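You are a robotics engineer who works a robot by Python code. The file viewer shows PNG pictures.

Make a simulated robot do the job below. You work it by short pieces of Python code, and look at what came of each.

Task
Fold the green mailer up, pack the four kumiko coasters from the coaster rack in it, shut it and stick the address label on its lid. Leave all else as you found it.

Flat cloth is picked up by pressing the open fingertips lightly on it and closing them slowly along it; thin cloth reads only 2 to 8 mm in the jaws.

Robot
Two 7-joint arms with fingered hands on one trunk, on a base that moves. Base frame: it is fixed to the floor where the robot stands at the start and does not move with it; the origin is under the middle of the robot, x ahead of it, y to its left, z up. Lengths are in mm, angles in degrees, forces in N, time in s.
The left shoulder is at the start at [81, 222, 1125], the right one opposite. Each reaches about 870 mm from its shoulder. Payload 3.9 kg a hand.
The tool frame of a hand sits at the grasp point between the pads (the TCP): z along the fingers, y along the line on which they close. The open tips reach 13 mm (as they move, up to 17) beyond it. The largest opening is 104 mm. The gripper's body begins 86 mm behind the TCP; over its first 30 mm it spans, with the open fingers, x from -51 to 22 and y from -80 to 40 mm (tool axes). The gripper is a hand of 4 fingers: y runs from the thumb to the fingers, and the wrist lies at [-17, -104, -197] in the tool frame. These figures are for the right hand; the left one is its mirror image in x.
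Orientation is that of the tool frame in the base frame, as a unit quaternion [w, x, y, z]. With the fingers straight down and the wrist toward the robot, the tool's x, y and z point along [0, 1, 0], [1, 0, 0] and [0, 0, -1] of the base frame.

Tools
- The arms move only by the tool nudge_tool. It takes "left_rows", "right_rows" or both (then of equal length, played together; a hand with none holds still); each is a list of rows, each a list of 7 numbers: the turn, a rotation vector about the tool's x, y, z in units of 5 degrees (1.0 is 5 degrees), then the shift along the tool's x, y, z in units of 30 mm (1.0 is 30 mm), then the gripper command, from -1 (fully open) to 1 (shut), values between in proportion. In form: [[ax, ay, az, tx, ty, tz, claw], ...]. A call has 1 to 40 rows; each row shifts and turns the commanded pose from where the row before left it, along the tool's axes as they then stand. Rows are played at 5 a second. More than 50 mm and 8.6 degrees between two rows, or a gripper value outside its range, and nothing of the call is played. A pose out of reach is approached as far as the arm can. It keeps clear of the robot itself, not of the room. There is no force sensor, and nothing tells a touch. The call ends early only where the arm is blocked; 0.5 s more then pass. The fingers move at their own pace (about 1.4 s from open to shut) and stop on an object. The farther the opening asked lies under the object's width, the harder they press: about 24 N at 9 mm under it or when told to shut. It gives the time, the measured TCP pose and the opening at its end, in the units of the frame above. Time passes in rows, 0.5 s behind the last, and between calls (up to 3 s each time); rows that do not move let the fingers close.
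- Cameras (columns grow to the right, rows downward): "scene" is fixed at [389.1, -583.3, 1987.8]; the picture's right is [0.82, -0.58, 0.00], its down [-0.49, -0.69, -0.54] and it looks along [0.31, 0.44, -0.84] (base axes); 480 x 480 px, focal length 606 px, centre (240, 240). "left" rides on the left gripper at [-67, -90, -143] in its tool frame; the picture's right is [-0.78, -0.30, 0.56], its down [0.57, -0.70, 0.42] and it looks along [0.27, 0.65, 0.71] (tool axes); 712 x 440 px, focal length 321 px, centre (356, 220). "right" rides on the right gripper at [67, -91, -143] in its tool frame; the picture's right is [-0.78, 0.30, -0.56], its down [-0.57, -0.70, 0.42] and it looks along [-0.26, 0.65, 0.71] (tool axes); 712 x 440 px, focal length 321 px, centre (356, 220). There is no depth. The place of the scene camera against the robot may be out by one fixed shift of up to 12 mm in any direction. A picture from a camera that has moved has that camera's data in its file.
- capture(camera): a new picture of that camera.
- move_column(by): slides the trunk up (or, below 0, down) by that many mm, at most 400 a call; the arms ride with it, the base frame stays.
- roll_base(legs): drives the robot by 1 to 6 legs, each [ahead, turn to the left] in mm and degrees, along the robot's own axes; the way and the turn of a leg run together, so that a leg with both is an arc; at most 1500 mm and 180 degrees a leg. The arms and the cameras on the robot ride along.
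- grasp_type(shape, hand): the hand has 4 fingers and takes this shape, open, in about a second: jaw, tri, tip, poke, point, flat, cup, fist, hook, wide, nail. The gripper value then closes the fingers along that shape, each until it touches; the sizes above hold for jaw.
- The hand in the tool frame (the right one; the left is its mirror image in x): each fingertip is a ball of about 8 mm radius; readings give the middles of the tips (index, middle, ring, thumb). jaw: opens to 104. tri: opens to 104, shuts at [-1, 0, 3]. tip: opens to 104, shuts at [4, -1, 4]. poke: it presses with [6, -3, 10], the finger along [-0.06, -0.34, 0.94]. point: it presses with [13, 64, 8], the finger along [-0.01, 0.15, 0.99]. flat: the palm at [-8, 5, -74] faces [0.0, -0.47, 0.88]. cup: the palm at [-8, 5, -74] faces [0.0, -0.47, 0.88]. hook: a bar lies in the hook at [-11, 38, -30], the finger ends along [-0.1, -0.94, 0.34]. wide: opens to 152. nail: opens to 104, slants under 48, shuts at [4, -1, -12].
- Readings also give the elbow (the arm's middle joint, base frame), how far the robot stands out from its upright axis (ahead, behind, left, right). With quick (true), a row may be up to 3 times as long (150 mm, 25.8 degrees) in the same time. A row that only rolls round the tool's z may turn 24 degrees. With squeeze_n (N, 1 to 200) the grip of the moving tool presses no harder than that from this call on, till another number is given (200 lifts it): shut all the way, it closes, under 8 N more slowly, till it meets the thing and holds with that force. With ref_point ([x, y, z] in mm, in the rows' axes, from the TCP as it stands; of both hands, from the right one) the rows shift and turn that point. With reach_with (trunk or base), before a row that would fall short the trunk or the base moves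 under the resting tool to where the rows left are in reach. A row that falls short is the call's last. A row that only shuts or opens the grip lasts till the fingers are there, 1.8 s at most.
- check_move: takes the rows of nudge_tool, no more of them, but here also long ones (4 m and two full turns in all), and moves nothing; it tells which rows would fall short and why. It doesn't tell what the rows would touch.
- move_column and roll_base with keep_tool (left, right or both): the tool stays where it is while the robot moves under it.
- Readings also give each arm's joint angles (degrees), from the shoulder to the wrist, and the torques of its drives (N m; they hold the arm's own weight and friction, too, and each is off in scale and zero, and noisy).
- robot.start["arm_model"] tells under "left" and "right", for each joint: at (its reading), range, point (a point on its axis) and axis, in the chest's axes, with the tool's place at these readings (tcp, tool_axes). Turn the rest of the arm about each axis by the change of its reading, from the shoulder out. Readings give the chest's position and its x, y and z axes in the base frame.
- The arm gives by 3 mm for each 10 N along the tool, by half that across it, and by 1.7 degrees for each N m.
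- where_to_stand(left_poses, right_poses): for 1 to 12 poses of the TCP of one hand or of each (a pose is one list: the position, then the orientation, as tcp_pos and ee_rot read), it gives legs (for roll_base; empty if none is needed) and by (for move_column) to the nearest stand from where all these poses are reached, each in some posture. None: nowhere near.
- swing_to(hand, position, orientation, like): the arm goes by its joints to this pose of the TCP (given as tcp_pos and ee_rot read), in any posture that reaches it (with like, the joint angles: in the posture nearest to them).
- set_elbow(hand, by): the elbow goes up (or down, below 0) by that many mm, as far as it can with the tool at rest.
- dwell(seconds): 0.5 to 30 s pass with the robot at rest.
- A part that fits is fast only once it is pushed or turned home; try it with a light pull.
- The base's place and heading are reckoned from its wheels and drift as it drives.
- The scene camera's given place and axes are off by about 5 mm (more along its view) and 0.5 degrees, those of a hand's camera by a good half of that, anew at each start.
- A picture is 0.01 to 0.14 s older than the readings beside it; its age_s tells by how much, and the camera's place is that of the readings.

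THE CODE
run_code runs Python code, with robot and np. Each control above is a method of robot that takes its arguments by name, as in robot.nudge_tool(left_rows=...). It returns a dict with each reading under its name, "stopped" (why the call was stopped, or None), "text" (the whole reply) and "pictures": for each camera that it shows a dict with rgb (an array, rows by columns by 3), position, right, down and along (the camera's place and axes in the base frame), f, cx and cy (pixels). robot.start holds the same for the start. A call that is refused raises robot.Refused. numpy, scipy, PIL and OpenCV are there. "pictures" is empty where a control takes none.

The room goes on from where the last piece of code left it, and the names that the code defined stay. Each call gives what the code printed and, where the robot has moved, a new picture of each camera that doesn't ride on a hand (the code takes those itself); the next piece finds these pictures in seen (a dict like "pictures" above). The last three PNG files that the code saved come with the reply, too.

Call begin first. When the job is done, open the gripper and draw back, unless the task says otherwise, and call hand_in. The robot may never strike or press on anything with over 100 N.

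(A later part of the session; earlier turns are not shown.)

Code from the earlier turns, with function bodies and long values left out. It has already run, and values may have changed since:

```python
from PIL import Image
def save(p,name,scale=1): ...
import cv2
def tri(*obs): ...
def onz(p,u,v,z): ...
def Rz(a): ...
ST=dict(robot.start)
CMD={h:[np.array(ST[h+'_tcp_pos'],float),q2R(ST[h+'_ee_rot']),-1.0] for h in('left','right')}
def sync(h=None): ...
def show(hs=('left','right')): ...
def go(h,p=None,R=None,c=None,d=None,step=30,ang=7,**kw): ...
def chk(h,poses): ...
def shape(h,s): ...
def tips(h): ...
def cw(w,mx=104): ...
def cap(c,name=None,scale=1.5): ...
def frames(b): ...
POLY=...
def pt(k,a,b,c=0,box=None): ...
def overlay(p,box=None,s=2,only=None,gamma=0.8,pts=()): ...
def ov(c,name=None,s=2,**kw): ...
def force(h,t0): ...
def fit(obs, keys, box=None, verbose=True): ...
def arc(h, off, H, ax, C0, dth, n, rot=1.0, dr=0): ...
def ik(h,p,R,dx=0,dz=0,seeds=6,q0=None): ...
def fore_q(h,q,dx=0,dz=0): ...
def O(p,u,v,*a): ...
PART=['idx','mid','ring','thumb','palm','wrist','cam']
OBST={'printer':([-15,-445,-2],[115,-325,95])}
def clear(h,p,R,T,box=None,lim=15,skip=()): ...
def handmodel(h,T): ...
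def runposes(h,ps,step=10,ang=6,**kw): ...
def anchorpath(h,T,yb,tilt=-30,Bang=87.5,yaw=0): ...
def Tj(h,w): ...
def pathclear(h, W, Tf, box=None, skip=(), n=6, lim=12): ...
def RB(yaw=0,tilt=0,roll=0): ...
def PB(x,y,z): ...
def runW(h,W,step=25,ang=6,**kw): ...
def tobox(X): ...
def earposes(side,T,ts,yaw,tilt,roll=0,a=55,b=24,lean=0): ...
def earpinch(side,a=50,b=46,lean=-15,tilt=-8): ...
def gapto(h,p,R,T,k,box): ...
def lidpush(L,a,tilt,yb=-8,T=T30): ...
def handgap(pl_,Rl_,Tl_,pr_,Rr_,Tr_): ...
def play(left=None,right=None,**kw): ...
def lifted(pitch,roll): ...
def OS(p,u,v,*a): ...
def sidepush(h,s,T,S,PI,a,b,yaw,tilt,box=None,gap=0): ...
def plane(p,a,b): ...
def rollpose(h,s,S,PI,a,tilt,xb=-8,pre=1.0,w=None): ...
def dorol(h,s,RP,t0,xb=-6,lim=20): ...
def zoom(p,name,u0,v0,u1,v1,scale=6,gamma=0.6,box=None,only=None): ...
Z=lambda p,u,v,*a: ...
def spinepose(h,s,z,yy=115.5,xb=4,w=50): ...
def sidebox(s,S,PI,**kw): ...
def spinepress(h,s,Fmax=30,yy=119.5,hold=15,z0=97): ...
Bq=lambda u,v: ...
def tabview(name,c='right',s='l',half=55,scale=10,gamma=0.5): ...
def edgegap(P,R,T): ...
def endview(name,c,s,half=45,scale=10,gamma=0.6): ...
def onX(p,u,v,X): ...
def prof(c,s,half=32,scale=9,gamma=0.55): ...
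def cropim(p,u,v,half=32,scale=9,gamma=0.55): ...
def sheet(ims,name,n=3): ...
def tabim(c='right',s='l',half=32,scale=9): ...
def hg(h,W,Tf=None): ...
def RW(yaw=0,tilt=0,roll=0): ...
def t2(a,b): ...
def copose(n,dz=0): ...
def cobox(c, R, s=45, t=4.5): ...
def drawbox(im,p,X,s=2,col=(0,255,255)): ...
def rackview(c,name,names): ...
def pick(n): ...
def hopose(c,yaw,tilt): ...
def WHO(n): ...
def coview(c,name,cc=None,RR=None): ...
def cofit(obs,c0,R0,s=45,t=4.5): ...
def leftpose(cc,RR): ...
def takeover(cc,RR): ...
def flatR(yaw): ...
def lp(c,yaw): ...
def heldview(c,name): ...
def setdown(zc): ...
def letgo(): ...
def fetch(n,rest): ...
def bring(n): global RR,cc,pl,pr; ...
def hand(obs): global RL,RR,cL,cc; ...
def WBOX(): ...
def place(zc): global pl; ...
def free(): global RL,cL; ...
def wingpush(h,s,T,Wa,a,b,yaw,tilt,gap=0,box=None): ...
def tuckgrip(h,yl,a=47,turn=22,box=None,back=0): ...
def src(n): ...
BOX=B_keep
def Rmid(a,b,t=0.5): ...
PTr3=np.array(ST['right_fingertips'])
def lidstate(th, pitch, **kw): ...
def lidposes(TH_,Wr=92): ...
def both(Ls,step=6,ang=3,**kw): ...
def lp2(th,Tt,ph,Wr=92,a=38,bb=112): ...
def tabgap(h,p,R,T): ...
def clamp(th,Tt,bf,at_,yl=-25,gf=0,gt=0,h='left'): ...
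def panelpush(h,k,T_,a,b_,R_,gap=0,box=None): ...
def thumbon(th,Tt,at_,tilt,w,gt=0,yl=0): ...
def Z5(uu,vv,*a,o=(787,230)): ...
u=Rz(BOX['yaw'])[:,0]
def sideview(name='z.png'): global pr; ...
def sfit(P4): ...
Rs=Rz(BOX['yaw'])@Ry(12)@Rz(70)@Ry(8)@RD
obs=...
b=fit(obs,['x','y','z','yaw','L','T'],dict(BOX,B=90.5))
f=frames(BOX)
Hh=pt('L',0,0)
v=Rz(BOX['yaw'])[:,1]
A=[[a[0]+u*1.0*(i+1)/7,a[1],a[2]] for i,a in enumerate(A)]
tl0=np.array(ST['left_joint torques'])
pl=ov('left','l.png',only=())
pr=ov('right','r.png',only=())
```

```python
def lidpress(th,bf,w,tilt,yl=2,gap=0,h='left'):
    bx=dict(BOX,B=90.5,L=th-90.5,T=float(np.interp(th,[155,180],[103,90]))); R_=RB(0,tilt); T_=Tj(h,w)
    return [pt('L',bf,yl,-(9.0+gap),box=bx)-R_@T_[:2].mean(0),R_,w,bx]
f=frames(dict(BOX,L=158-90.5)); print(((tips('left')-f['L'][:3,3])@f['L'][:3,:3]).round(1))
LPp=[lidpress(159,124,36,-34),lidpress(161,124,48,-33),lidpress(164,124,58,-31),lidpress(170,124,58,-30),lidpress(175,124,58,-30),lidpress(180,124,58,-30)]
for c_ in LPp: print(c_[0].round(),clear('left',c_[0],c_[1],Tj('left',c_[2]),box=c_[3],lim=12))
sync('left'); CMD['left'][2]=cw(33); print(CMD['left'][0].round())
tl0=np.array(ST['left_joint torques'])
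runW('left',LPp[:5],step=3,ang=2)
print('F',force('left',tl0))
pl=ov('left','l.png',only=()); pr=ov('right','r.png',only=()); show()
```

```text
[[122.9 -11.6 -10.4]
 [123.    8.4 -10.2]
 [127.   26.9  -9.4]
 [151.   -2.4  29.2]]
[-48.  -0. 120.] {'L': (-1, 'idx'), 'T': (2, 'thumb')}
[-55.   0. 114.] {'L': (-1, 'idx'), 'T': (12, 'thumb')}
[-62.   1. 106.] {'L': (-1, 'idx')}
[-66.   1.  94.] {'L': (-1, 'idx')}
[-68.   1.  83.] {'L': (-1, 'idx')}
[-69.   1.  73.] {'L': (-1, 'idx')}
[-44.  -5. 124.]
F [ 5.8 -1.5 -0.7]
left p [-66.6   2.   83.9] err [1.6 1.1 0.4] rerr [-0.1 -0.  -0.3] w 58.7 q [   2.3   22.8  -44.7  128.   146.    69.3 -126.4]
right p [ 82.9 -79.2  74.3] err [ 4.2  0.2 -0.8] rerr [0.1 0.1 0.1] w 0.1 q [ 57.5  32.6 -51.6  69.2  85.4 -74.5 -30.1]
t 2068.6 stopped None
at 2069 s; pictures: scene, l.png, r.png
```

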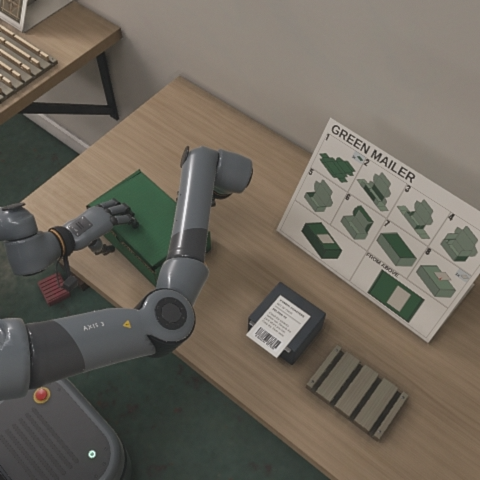

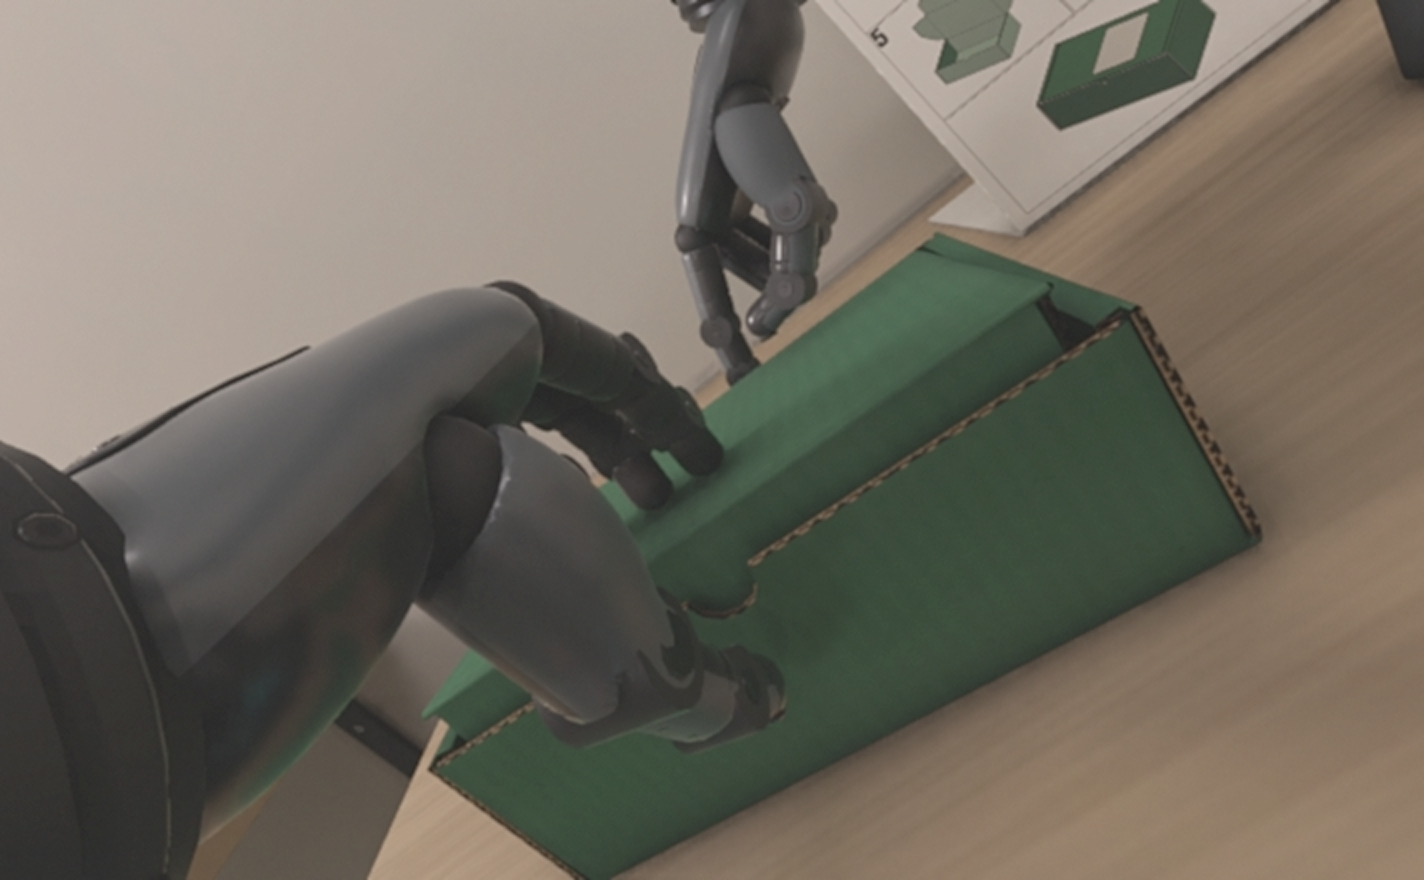

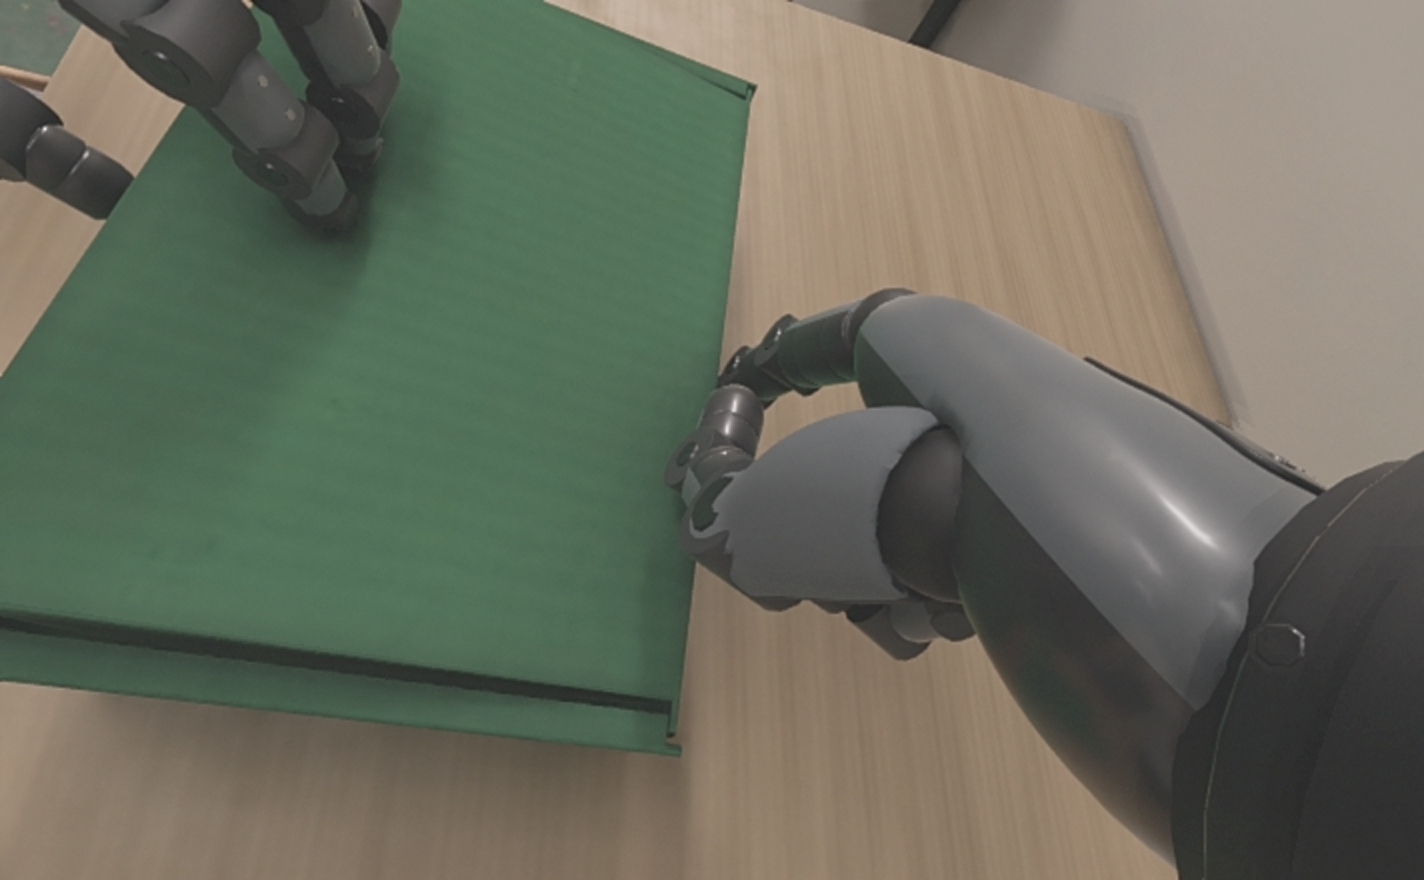

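```python
c_=lidpress(181,124,58,-30); runW('left',[c_],step=2)
print('F',force('left',tl0)); print([tobox(x).round(1) for x in tips('left')])
sync('right'); p0=CMD['right'][0]
Rv=RB(84,-40); pv=np.array([20,-240,105.])
W=[[p0,Rs,104],[p0+[10,0,0],Rs,104],[p0+[16,-10,50],Rs,104],[np.array([95,-170,140.]),Rs,104],[np.array([45,-235,150.]),Rmid(Rs,Rv,0.7),104],[pv,Rv,104]]
BOX.update(L=90,T=90)
pathclear('right',W,lambda w:PTr3)
runposes('right',W[1:],step=20,ang=7)
pl=ov('left','l.png',only=()); pr=ov('right','r.png',only=()); show()
```

```text
F [ 7.3 -2.  -1.8]
[array([-46.7,  -8.6,  84.1]), array([-46.2,  12.3,  84. ]), array([-48.4,  34. ,  86.8]), array([-111.2,    1.6,   46.9])]
[ 93. -79.  74.] {'B': (-8, 'idx'), 'L': (-5, 'idx')} ik 0.0 40.4 fore [  91. -112.  305.] elb [-194. -301.  318.]
[ 99. -89. 124.] {'B': (2, 'idx'), 'L': (4, 'idx')} ik 0.0 36.0 fore [  96. -123.  354.] elb [-189. -311.  338.]
[  95. -170.  140.] {} ik 0.0 31.7 fore [  96. -201.  371.] elb [-208. -355.  343.]
[  45. -235.  150.] {} ik 0.0 34.2 fore [  26. -385.  334.] elb [-308. -425.  277.]
[  20. -240.  105.] {} ik 0.0 28.3 fore [   8. -432.  248.] elb [-332. -404.  234.]
left p [-68.3   0.3  69.4] err [ 1.3 -0.6 -1.1] rerr [-0.1 -0.  -0.3] w 58.1 q [   0.9   22.5  -45.1  126.4  144.4   67.2 -125.3]
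right p [  18.9 -239.2  105.3] err [-1.1  0.8  0.3] rerr [ 0.  -0.7 -0.1] w 0.1 q [ 23.5  48.4 -13.1  73.2 127.6 -81.6 -87. ]
t 2074.4 stopped None
at 2074 s; pictures: scene, l.png, r.png
```

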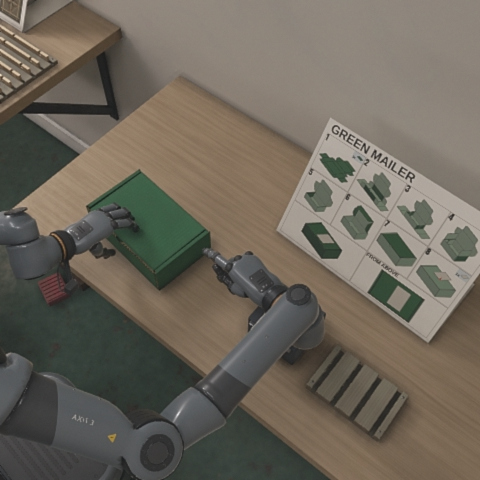

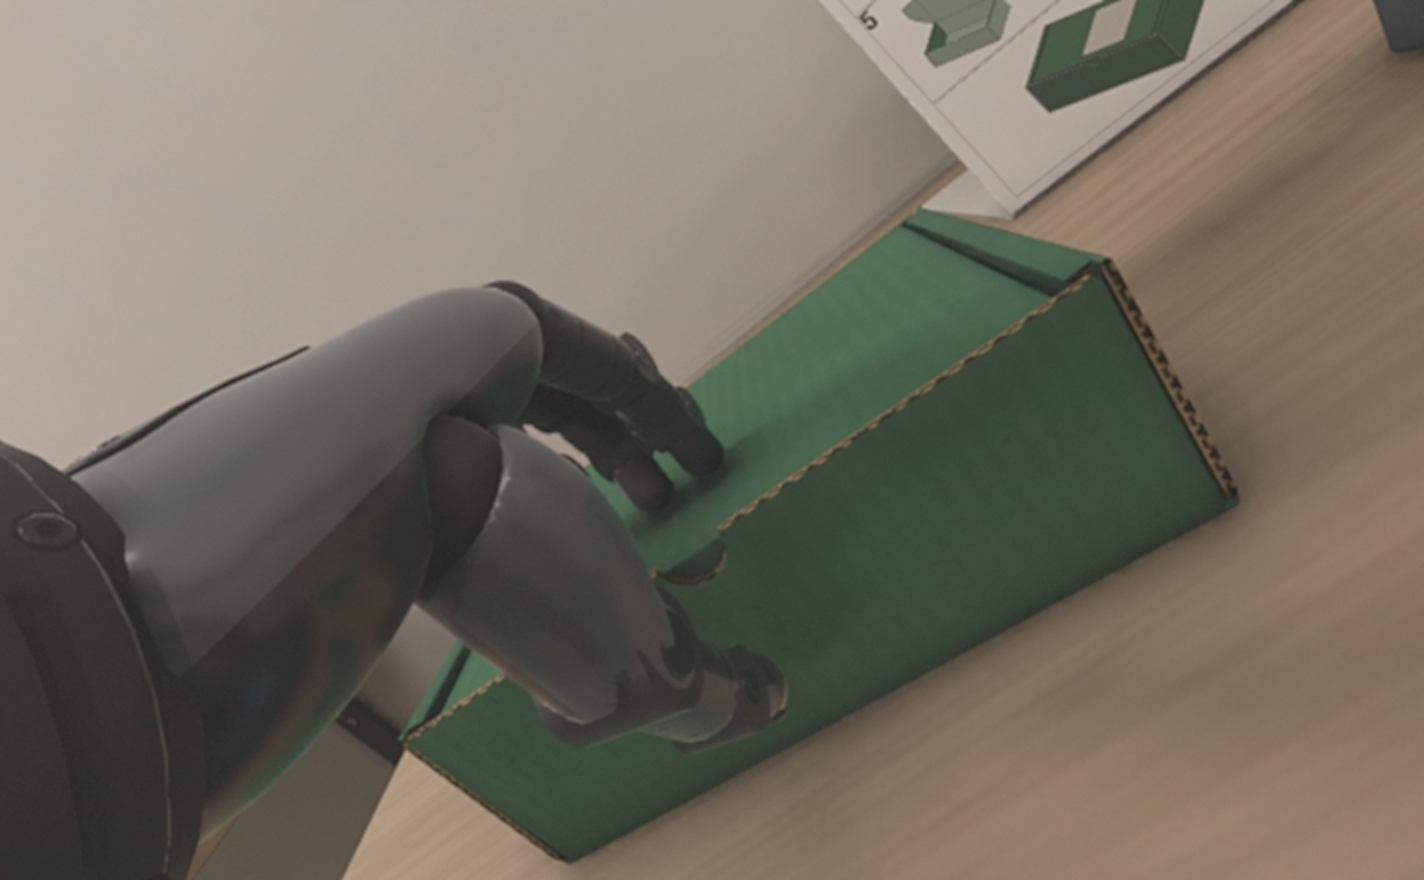

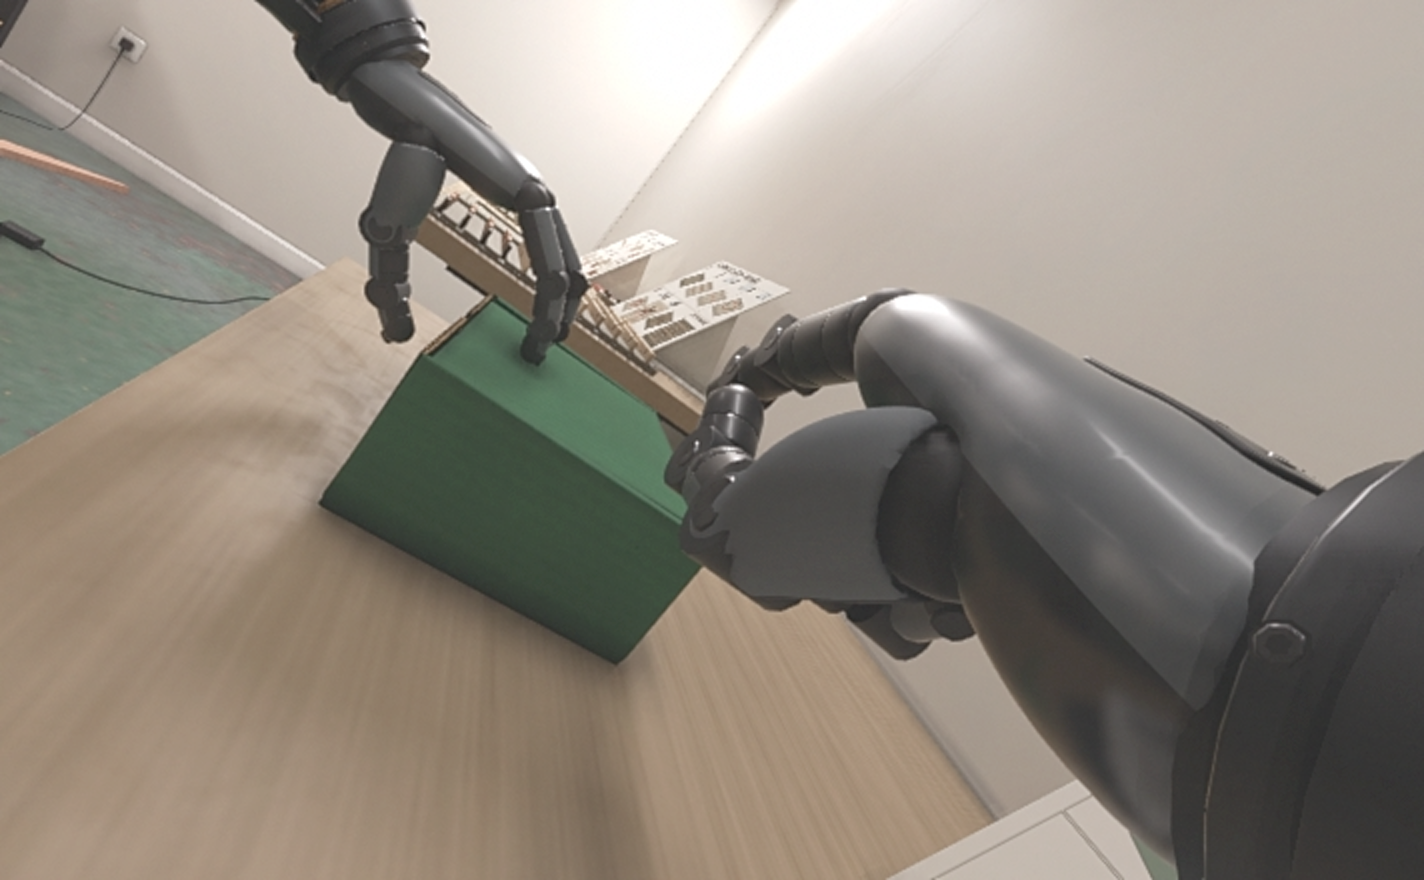

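```python
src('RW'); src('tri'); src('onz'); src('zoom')
sync('right'); p0,R0_=CMD['right'][:2]
Ra=RW(0,-10); pa=np.array([-10,-440,200.])
W=[[p0,R0_,104],[p0+[-10,-10,90],R0_,104],[np.array([-10,-340,215.]),Rmid(R0_,Ra),104],[pa,Ra,104]]
pathclear('right',W,lambda w:Tj('right',w)); r=chk('right',[[q[0],q[1],-1] for q in W[1:]]); assert 'every row' in r['text']
runposes('right',W[1:2],step=25); shape('right','jaw'); runposes('right',W[2:],step=25,ang=7)
pA_=cap('right'); save(pA_,'a.png',2); show()
```

```text
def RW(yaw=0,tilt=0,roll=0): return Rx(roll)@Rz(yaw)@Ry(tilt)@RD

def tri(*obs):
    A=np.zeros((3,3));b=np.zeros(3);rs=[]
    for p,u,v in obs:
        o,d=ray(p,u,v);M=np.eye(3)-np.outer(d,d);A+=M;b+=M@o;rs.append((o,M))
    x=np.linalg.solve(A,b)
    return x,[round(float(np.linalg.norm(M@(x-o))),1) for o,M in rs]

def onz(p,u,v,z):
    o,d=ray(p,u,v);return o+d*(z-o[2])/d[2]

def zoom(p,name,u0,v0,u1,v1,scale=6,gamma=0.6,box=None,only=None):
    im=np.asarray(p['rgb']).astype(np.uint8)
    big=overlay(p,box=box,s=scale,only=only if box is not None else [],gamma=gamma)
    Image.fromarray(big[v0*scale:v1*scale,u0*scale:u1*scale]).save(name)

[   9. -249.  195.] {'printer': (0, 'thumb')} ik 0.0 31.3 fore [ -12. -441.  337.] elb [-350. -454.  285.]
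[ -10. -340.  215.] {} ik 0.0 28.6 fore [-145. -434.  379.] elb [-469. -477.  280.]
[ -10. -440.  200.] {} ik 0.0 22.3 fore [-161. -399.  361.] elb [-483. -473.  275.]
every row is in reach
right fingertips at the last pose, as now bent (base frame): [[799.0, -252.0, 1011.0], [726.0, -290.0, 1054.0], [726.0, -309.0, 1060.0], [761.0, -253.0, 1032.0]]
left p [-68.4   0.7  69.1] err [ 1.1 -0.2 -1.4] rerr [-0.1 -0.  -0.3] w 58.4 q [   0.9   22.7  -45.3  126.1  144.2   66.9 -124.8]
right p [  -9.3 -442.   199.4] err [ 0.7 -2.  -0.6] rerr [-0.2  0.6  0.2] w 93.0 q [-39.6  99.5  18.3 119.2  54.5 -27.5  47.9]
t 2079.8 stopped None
at 2080 s; pictures: scene, a.png
```

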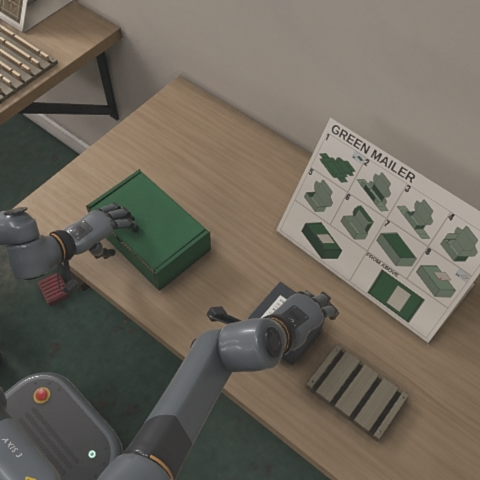

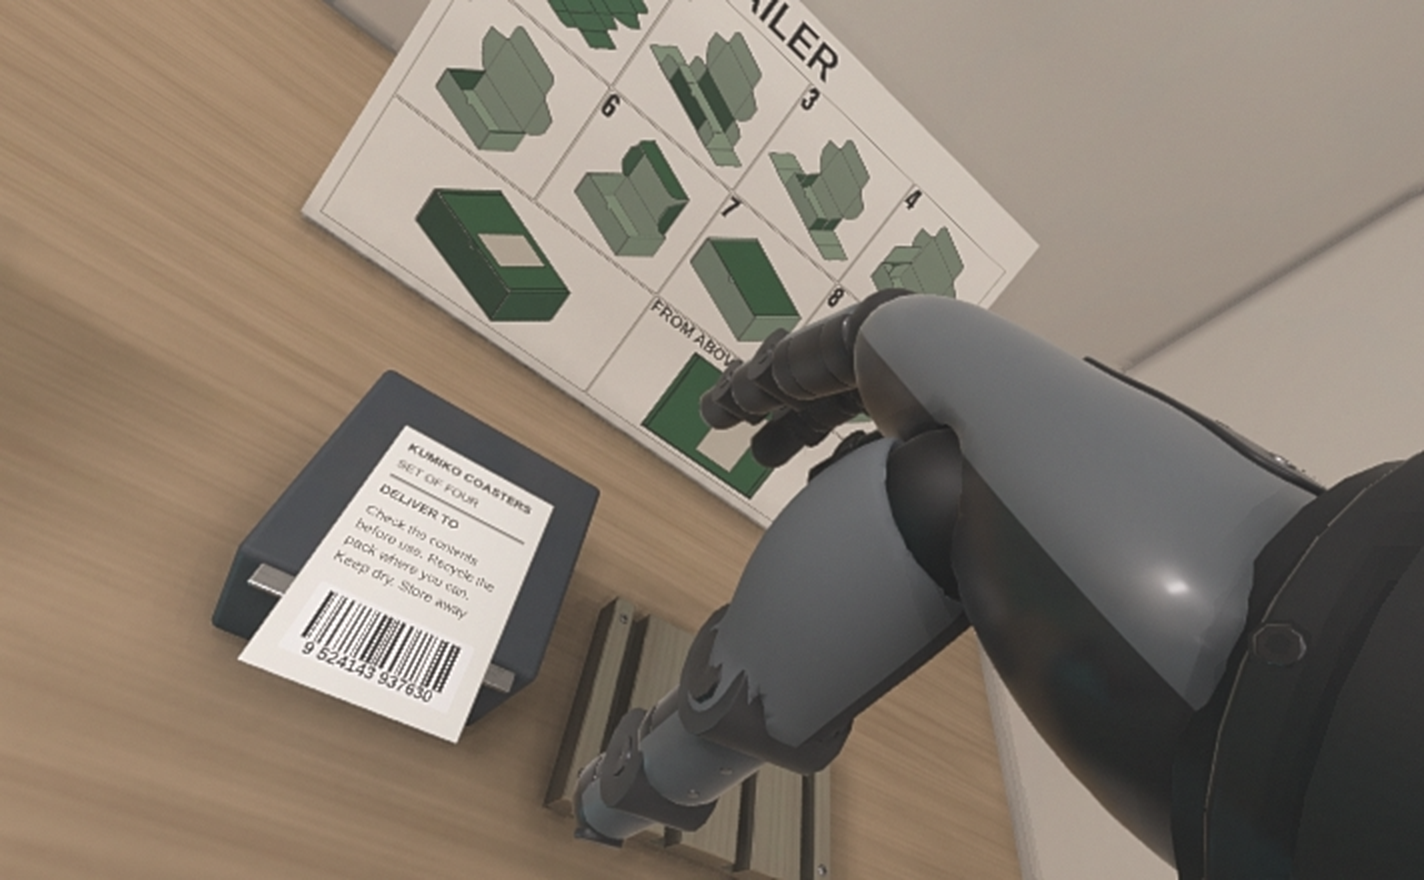

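```python
Rb=RW(0,-35); pb=np.array([-60,-450,175.])
Rc_=RW(-12,-20); pc=np.array([60,-520,215.])
W=[[pa,Ra,104],[pb,Rb,104],[pb+[20,-20,50],Rb,104],[pc,Rc_,104]]
pathclear('right',W,lambda w:Tj('right',w)); r=chk('right',[[q[0],q[1],-1] for q in W[1:]]); assert 'every row' in r['text']
runposes('right',W[1:2],step=25); pB_=cap('right'); save(pB_,'b.png',2)
runposes('right',W[2:],step=25); pC_=cap('right'); save(pC_,'c.png',2); show()
```

```text
[ -60. -450.  175.] {} ik 0.0 21.6 fore [-274. -433.  227.] elb [-604. -457.  316.]
[ -40. -470.  225.] {} ik 0.0 20.7 fore [-253. -447.  281.] elb [-587. -479.  350.]
[  60. -520.  215.] {} ik 0.0 39.0 fore [-126. -463.  321.] elb [-453. -511.  407.]
every row is in reach
right fingertips at the last pose, as now bent (base frame): [[881.0, -331.0, 1032.0], [882.0, -354.0, 1031.0], [880.0, -378.0, 1035.0], [768.0, -341.0, 994.0]]
left p [-67.2   2.4  70.2] err [ 2.4  1.5 -0.3] rerr [-0.1  0.1 -0.3] w 58.4 q [   1.    22.6  -45.1  126.5  144.5   67.3 -125.2]
right p [  61.4 -517.9  211.4] err [ 1.4  2.1 -3.6] rerr [0.1 1.  0.4] w 93.0 q [ -5.5  90.  -10.5 104.8  39.5 -29.6  57. ]
t 2086.3 stopped None
at 2086 s; pictures: scene, b.png, c.png
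```

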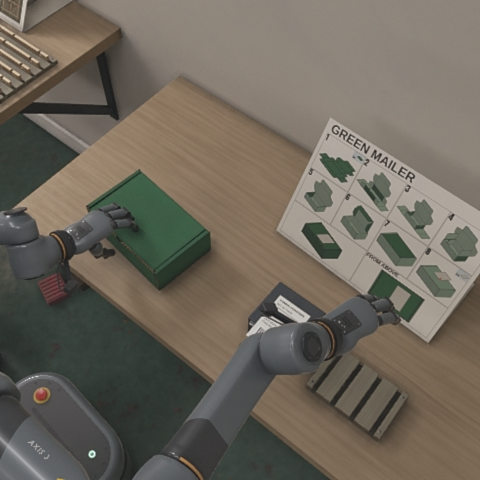

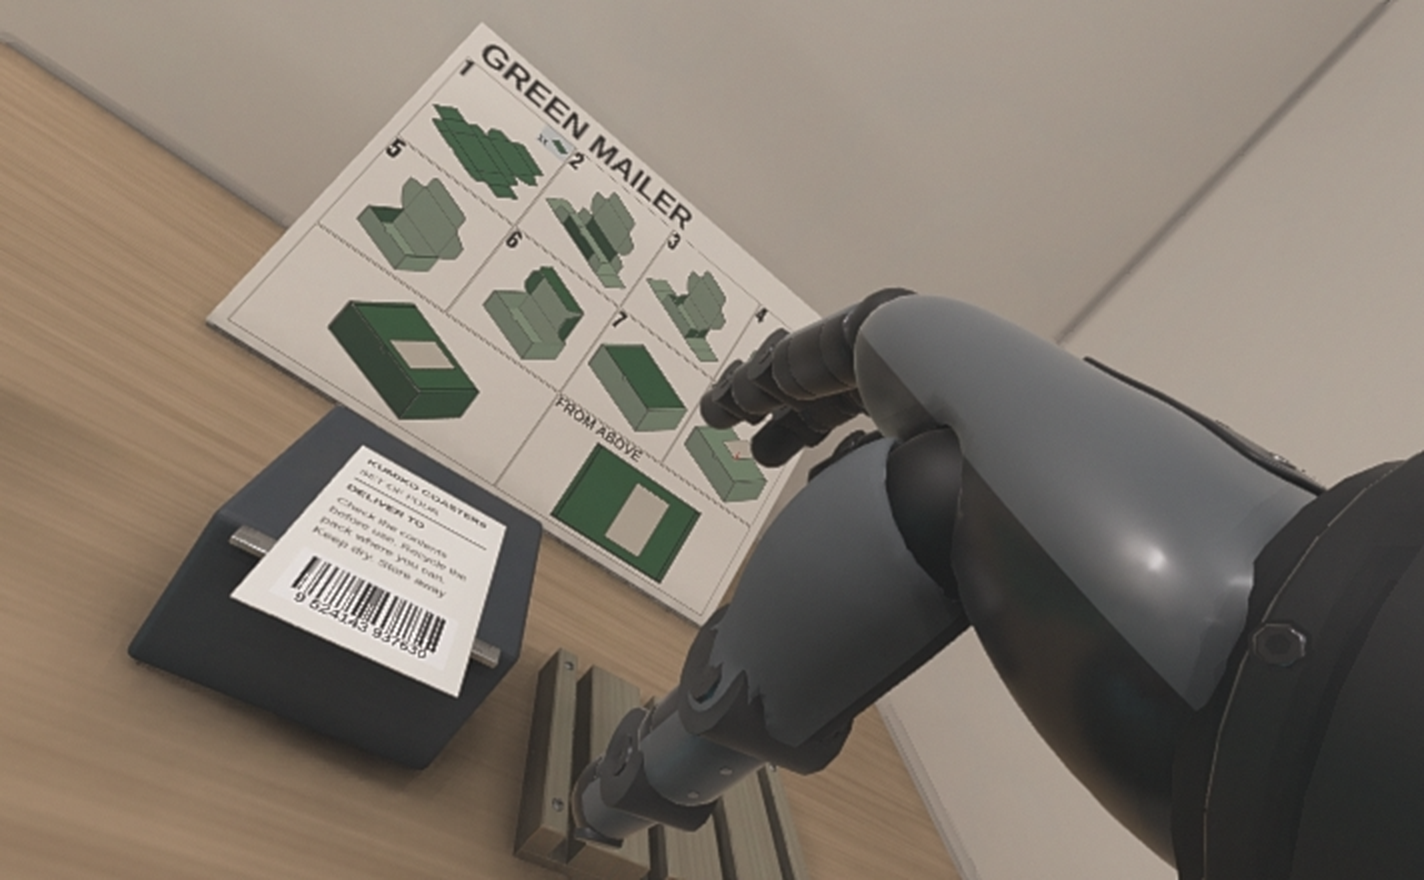

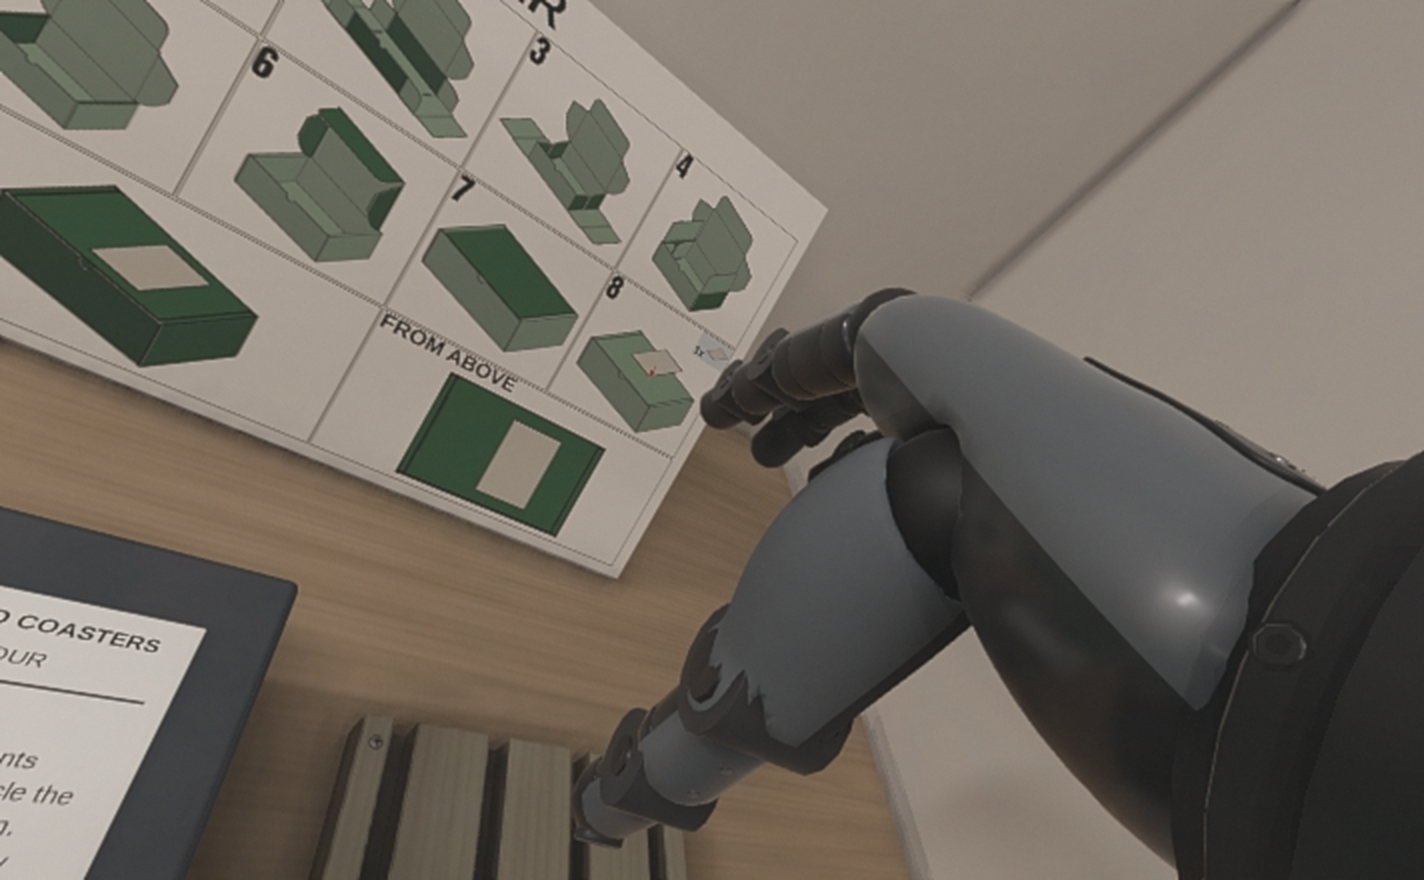

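```python
def t2(*o): return tri(*[(p_,a_/2,b_/2) for p_,a_,b_ in o])
LC={}
LC['fl']=t2((pA_,238,659),(pB_,231,597)); LC['fr']=t2((pA_,457,743),(pB_,458,696)); LC['br']=t2((pA_,554,507),(pB_,507,528),(pC_,206,630)); LC['bl']=t2((pA_,407,426),(pB_,363,446))
for k,x in LC.items(): print(k,x[0].round(1),x[1])
print('bar L top front',t2((pA_,247,580),(pB_,230,541)),'bar L back',t2((pA_,263,564),(pB_,240,527)),'bar R',t2((pA_,507,692),(pB_,493,667)),t2((pA_,515,673),(pB_,499,650)))
print('printer back right',t2((pA_,600,490),(pB_,542,522),(pC_,297,585)),'front left top',t2((pA_,236,550),(pB_,216,513)),'bottom',t2((pA_,212,622),(pB_,128,653)))
Hm=cv2.getPerspectiveTransform(np.float32([(452,373),(605,449),(556,536),(396,471)]),np.float32([(122.2,78),(-122.2,78),(-122.2,-78),(122.2,-78)]))
lab=cv2.perspectiveTransform(np.float32([[(515,420),(561,441),(524,509),(476,489)]]),Hm)[0]; print(lab.round(1),lab.mean(0))
zoom(pC_,'z.png',180,150,360,290,scale=7,gamma=0.7)
zoom(pB_,'z2.png',50,210,290,390,scale=5,gamma=0.6)
```

```text
fl [ -38.6 -352.7   73.8] [1.1, 1.1]
fr [ -31.7 -427.8   75. ] [1.0, 1.0]
br [  82.4 -417.2   73.7] [1.2, 1.4, 0.5]
bl [  73.5 -341.8   74.8] [1.0, 1.0]
bar L top front (array([ -14.7, -338. ,   70.4]), [1.5, 1.5]) bar L back (array([  -8. , -337.5,   71.6]), [0.6, 0.6]) bar R (array([  -5.4, -437.1,   70.4]), [0.9, 0.9]) (array([   1.6, -436.2,   72.8]), [1.0, 1.0])
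printer back right (array([ 109.9, -434.1,   72.4]), [1.2, 0.6, 0.7]) front left top (array([  -8.3, -328.5,   72. ]), [1.2, 1.2]) bottom (array([  -7.3, -328.9,    1.2]), [1.2, 1.2])
[[ 17.8  57.4]
 [-56.   59.1]
 [-57.9 -58.3]
 [ 17.6 -58.3]] [-19.6  -0. ]
at 2086 s; pictures: z.png, z2.png
```

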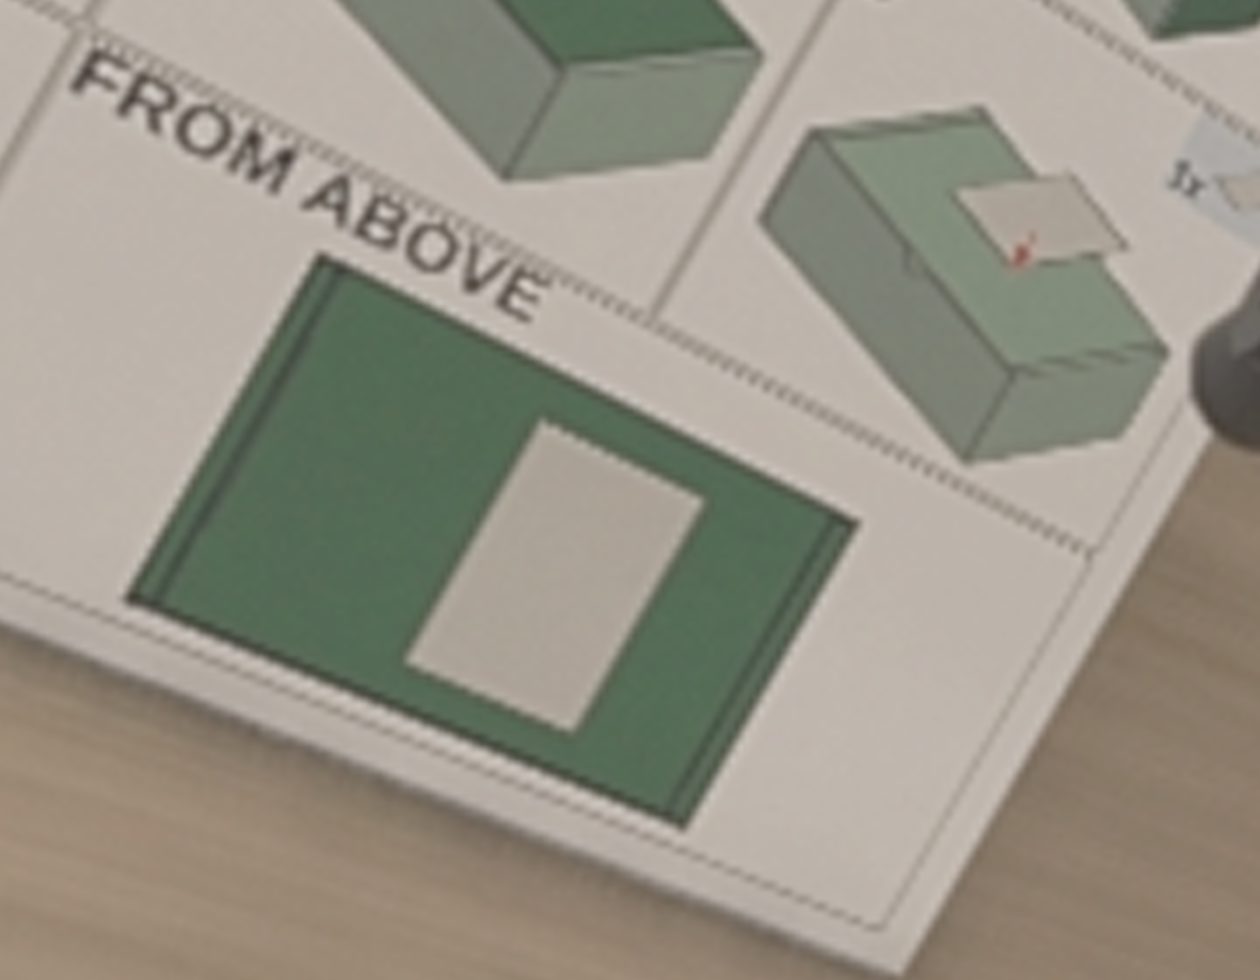

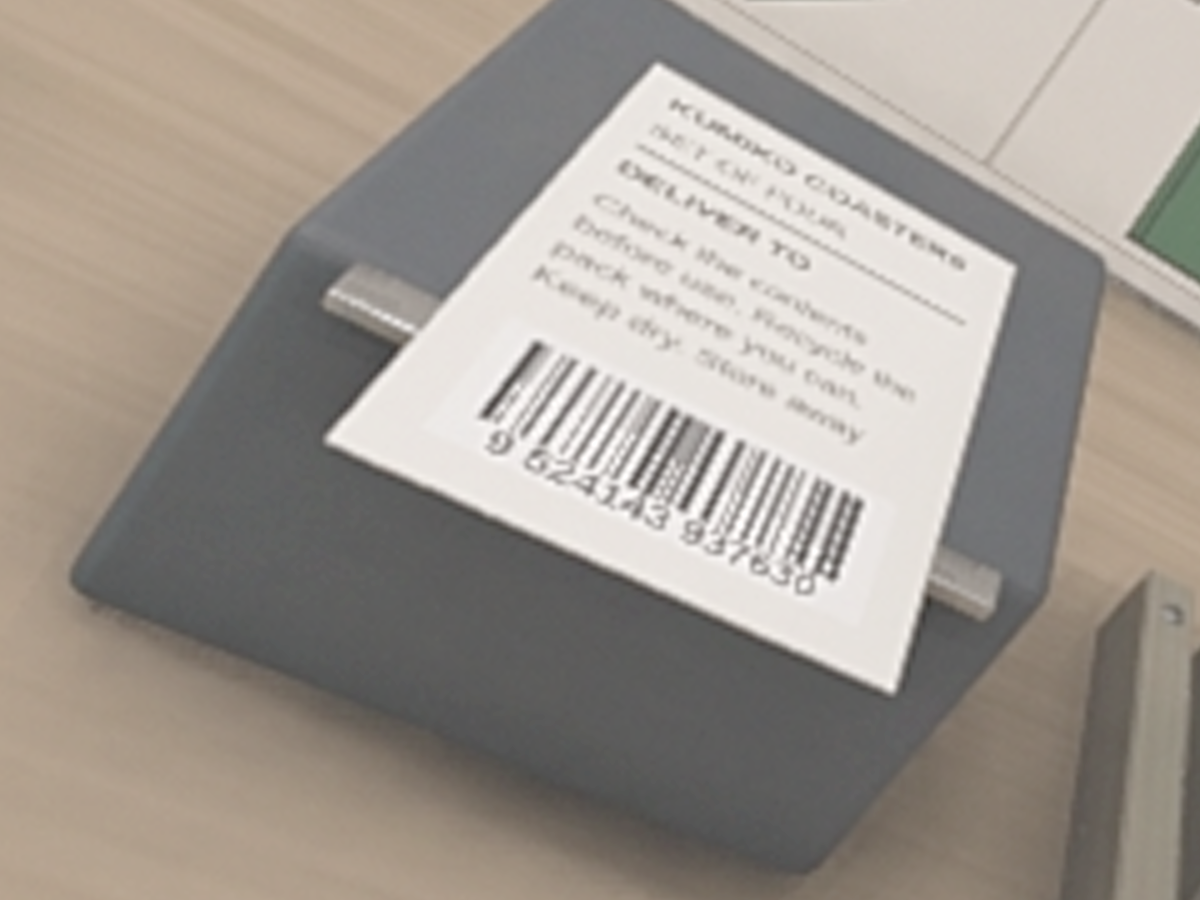

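```python
OBST['printer']=([-8,-446,-2],[112,-316,75])
LFm=(LC['fl'][0]+LC['fr'][0])/2; LBm=(LC['bl'][0]+LC['br'][0])/2; lyaw=np.degrees(np.arctan2(*(LBm-LFm)[[1,0]])); ul=Rz(lyaw)[:,0]
print(LFm.round(1),round(lyaw,1),np.linalg.norm(LBm-LFm).round(1))
ps=cap('scene')
print('edge',[onz(ps,a_,b_,-2).round() for a_,b_ in [(160,341),(250,414),(320,471)]])
Rg=RW(lyaw,-83); Pg=LFm+ul*9.5-Rg@np.array([-1,0,3.])
pre=Pg-ul*45+[0,0,4]
for P_ in (pre,Pg):
    e=ik('right',P_,Rg,seeds=1,q0=[5,20,-30,90,20,50,-20]); print(P_.round(),e[0],e[1].round(),e[2],[x.round() for x in fore_q('right',e[1])],tabgap('right',P_,Rg,Tj('right',30)))
sync('right'); p0,R0_=CMD['right'][:2]
W=[[p0,R0_,104],[np.array([0,-450,200.]),RW(0,-40),60],[np.array([-60,-410,150.]),RW(lyaw,-65),40],[pre+[0,0,25],Rg,40],[pre,Rg,40]]
pathclear('right',W,lambda w:Tj('right',w)); r=chk('right',[[q[0],q[1],cw(q[2])] for q in W[1:]]+[[Pg,Rg,cw(40)]])
print([tabgap('right',q[0],q[1],Tj('right',q[2])) for q in W])
```

```text
[ -35.1 -390.3   74.4] 5.5 113.6
edge [array([-153., -212.,   -2.]), array([-131., -454.,   -2.]), array([-116., -623.,   -2.])]
[ -74. -393.   79.] 0.0 [-24.  44. -21.  93.  42.  64.  -6.] 42.5 [array([-288., -369.,    5.]), array([-555., -410.,  216.])] (29, 'thumb', array([-125., -394.,   40.]))
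[ -29. -389.   75.] 0.0 [-17.  37. -18.  86.  36.  60.  -2.] 49.3 [array([-241., -364.,   -3.]), array([-525., -387.,  188.])] (24, 'thumb', array([ -80., -390.,   36.]))
[   0. -450.  200.] {} ik 0.0 25.4 fore [-216. -423.  242.] elb [-555. -458.  273.]
[ -60. -410.  150.] {} ik 0.0 32.3 fore [-280. -391.  114.] elb [-609. -351.  199.]
[ -74. -393.  104.] {'table': (-16, 'wrist')} ik 0.0 38.8 fore [-281. -368.   18.] elb [-580. -353.  184.]
[ -74. -393.   79.] {'table': (-41, 'wrist')} ik 0.0 41.2 fore [-281. -368.   -7.] elb [-568. -349.  178.]
every row is in reach
right fingertips at the last pose, as now bent (base frame): [[718.0, -217.0, 935.0], [726.0, -239.0, 936.0], [729.0, -263.0, 937.0], [707.0, -233.0, 817.0]]
[(185, 'thumb', array([   6., -507.,  191.])), (166, 'thumb', array([ -28., -449.,  173.])), (116, 'thumb', array([-122., -412.,  127.])), (52, 'thumb', array([-126., -394.,   63.])), (28, 'thumb', array([-126., -394.,   38.]))]
at 2090 s; pictures: scene
```

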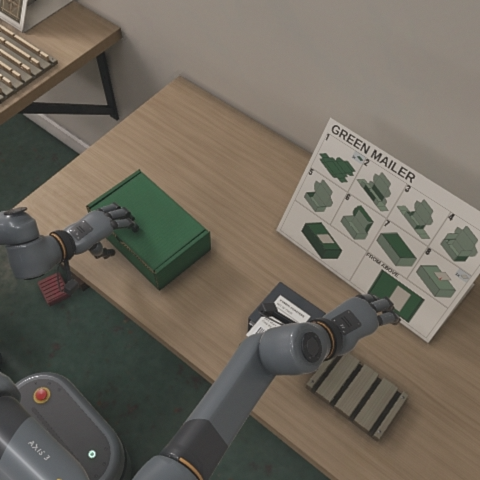

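```python
im=np.asarray(ps['rgb']).astype(float); d_=cv2.GaussianBlur(im[...,0]-im[...,1],(3,3),0)
E_=[]
for x_ in (20,40,100,130,160,250,270,290,310):
    y0=int(217+(x_-6)*0.812); col=d_[y0-14:y0+14,x_]; k=np.argmin(np.diff(col)); E_.append((x_,y0-14+k+1)); print(E_[-1],onz(ps,x_+0.5,y0-14+k+1,-2).round())
zoom(ps,'z.png',150,280,400,480,scale=4,gamma=0.7)
```

```text
(20, np.int64(215)) [-173.  267.   -2.]
(40, np.int64(235)) [-173.  186.   -2.]
(100, np.int64(295)) [-173.  -37.   -2.]
(130, np.int64(320)) [-165. -130.   -2.]
(160, np.int64(343)) [-155. -216.   -2.]
(250, np.int64(416)) [-133. -458.   -2.]
(270, np.int64(431)) [-127. -506.   -2.]
(290, np.int64(448)) [-123. -555.   -2.]
(310, np.int64(464)) [-119. -601.   -2.]
at 2090 s; pictures: z.png
```

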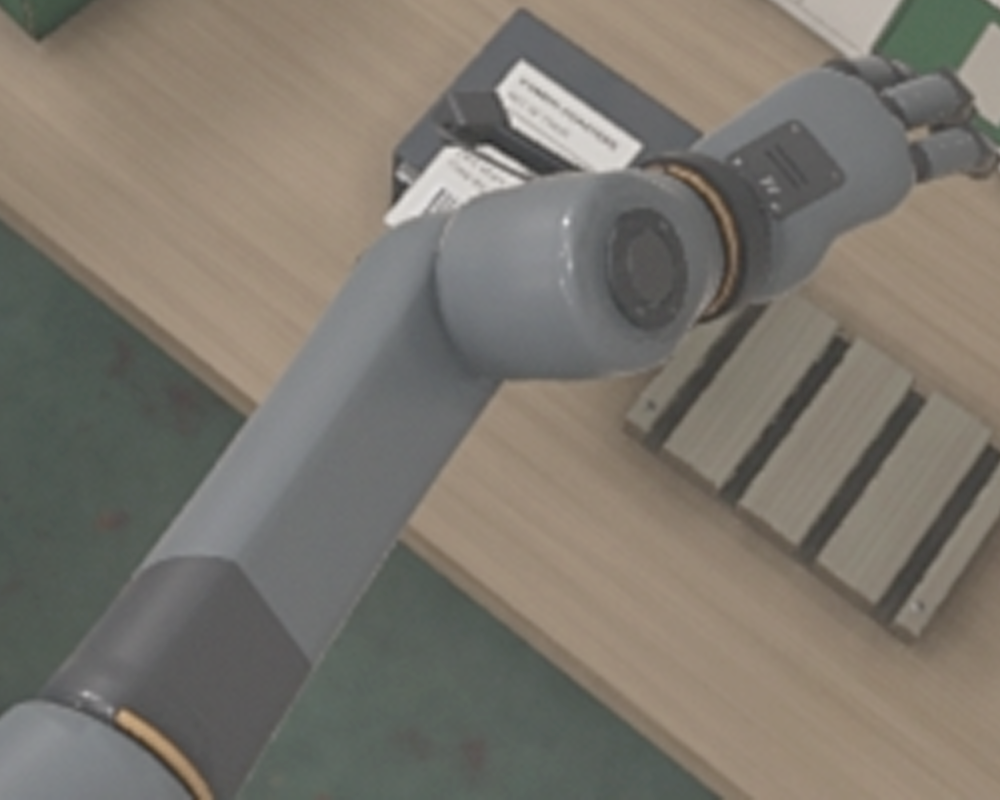

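```python
def tabgap(h,p,R,T):
    S_=handmodel(h,T);X_=S_[:,:3]@R.T+p
    dx=np.maximum(0,(-177-0.095*X_[:,1])-X_[:,0]);dz=np.maximum(0,X_[:,2]+2);d=np.hypot(dx,dz)-S_[:,3];i=d.argmin();return round(d[i]),PART[int(S_[i,4])],X_[i].round()
Rg=RW(lyaw,-80); Pg=LFm+ul*9.5-Rg@np.array([-1,0,3.]); pre=Pg-ul*45+[0,0,4]
print(tabgap('right',Pg,Rg,Tj('right',30)),tabgap('right',pre,Rg,Tj('right',30)))
shape('right','tri'); print(np.array(ST['right_fingertips']))
W=[[p0,R0_,104],[np.array([0,-450,200.]),RW(0,-40),60],[np.array([-60,-410,150.]),RW(lyaw,-65),30],[pre+[0,0,25],Rg,30]]
runW('right',W[1:],step=25); show(); print([x.round() for x in fore_q('right',np.array(ST['right_joint angles']))])
print(np.array(ST['right_fingertips']))
r=chk('right',[[pre,Rg,cw(30)],[Pg,Rg,cw(30)]])
pD_=cap('right'); Image.fromarray(overlay(pD_,only=(),pts=[x[0] for x in LC.values()])).save('r.png')
```

```text
(23, 'wrist', array([-175., -420.,   36.])) (31, 'thumb', array([-127., -395.,   43.]))
[[ 12.4  59.    2.3]
 [-10.6  60.4   3.3]
 [-30.3  -6.9 -49.5]
 [ -0.1 -60.2   1.5]]
left p [-67.1   2.4  70.3] err [ 2.5  1.5 -0.2] rerr [-0.1  0.1 -0.3] w 58.4 q [   1.    22.7  -45.1  126.5  144.6   67.3 -125.2]
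right p [ -72.4 -394.8  107.9] err [ 1.1 -1.9  4. ] rerr [-0.  -0.5 -0.4] w 29.7 q [-25.8  14.1   6.3  93.1  -3.6  50.7  23.1]
t 2096.1 stopped None
[array([-275., -372.,   15.]), array([-575., -289.,  157.])]
[[  9.4  22.7   4. ]
 [-11.4  22.6   4.6]
 [-29.9  -7.1 -54.2]
 [  0.2 -23.9   2.9]]
every row is in reach
right fingertips at the last pose, as now bent (base frame): [[718.0, -221.0, 899.0], [723.0, -240.0, 899.0], [669.0, -275.0, 879.0], [712.0, -232.0, 853.0]]
at 2096 s; pictures: scene, r.png
```

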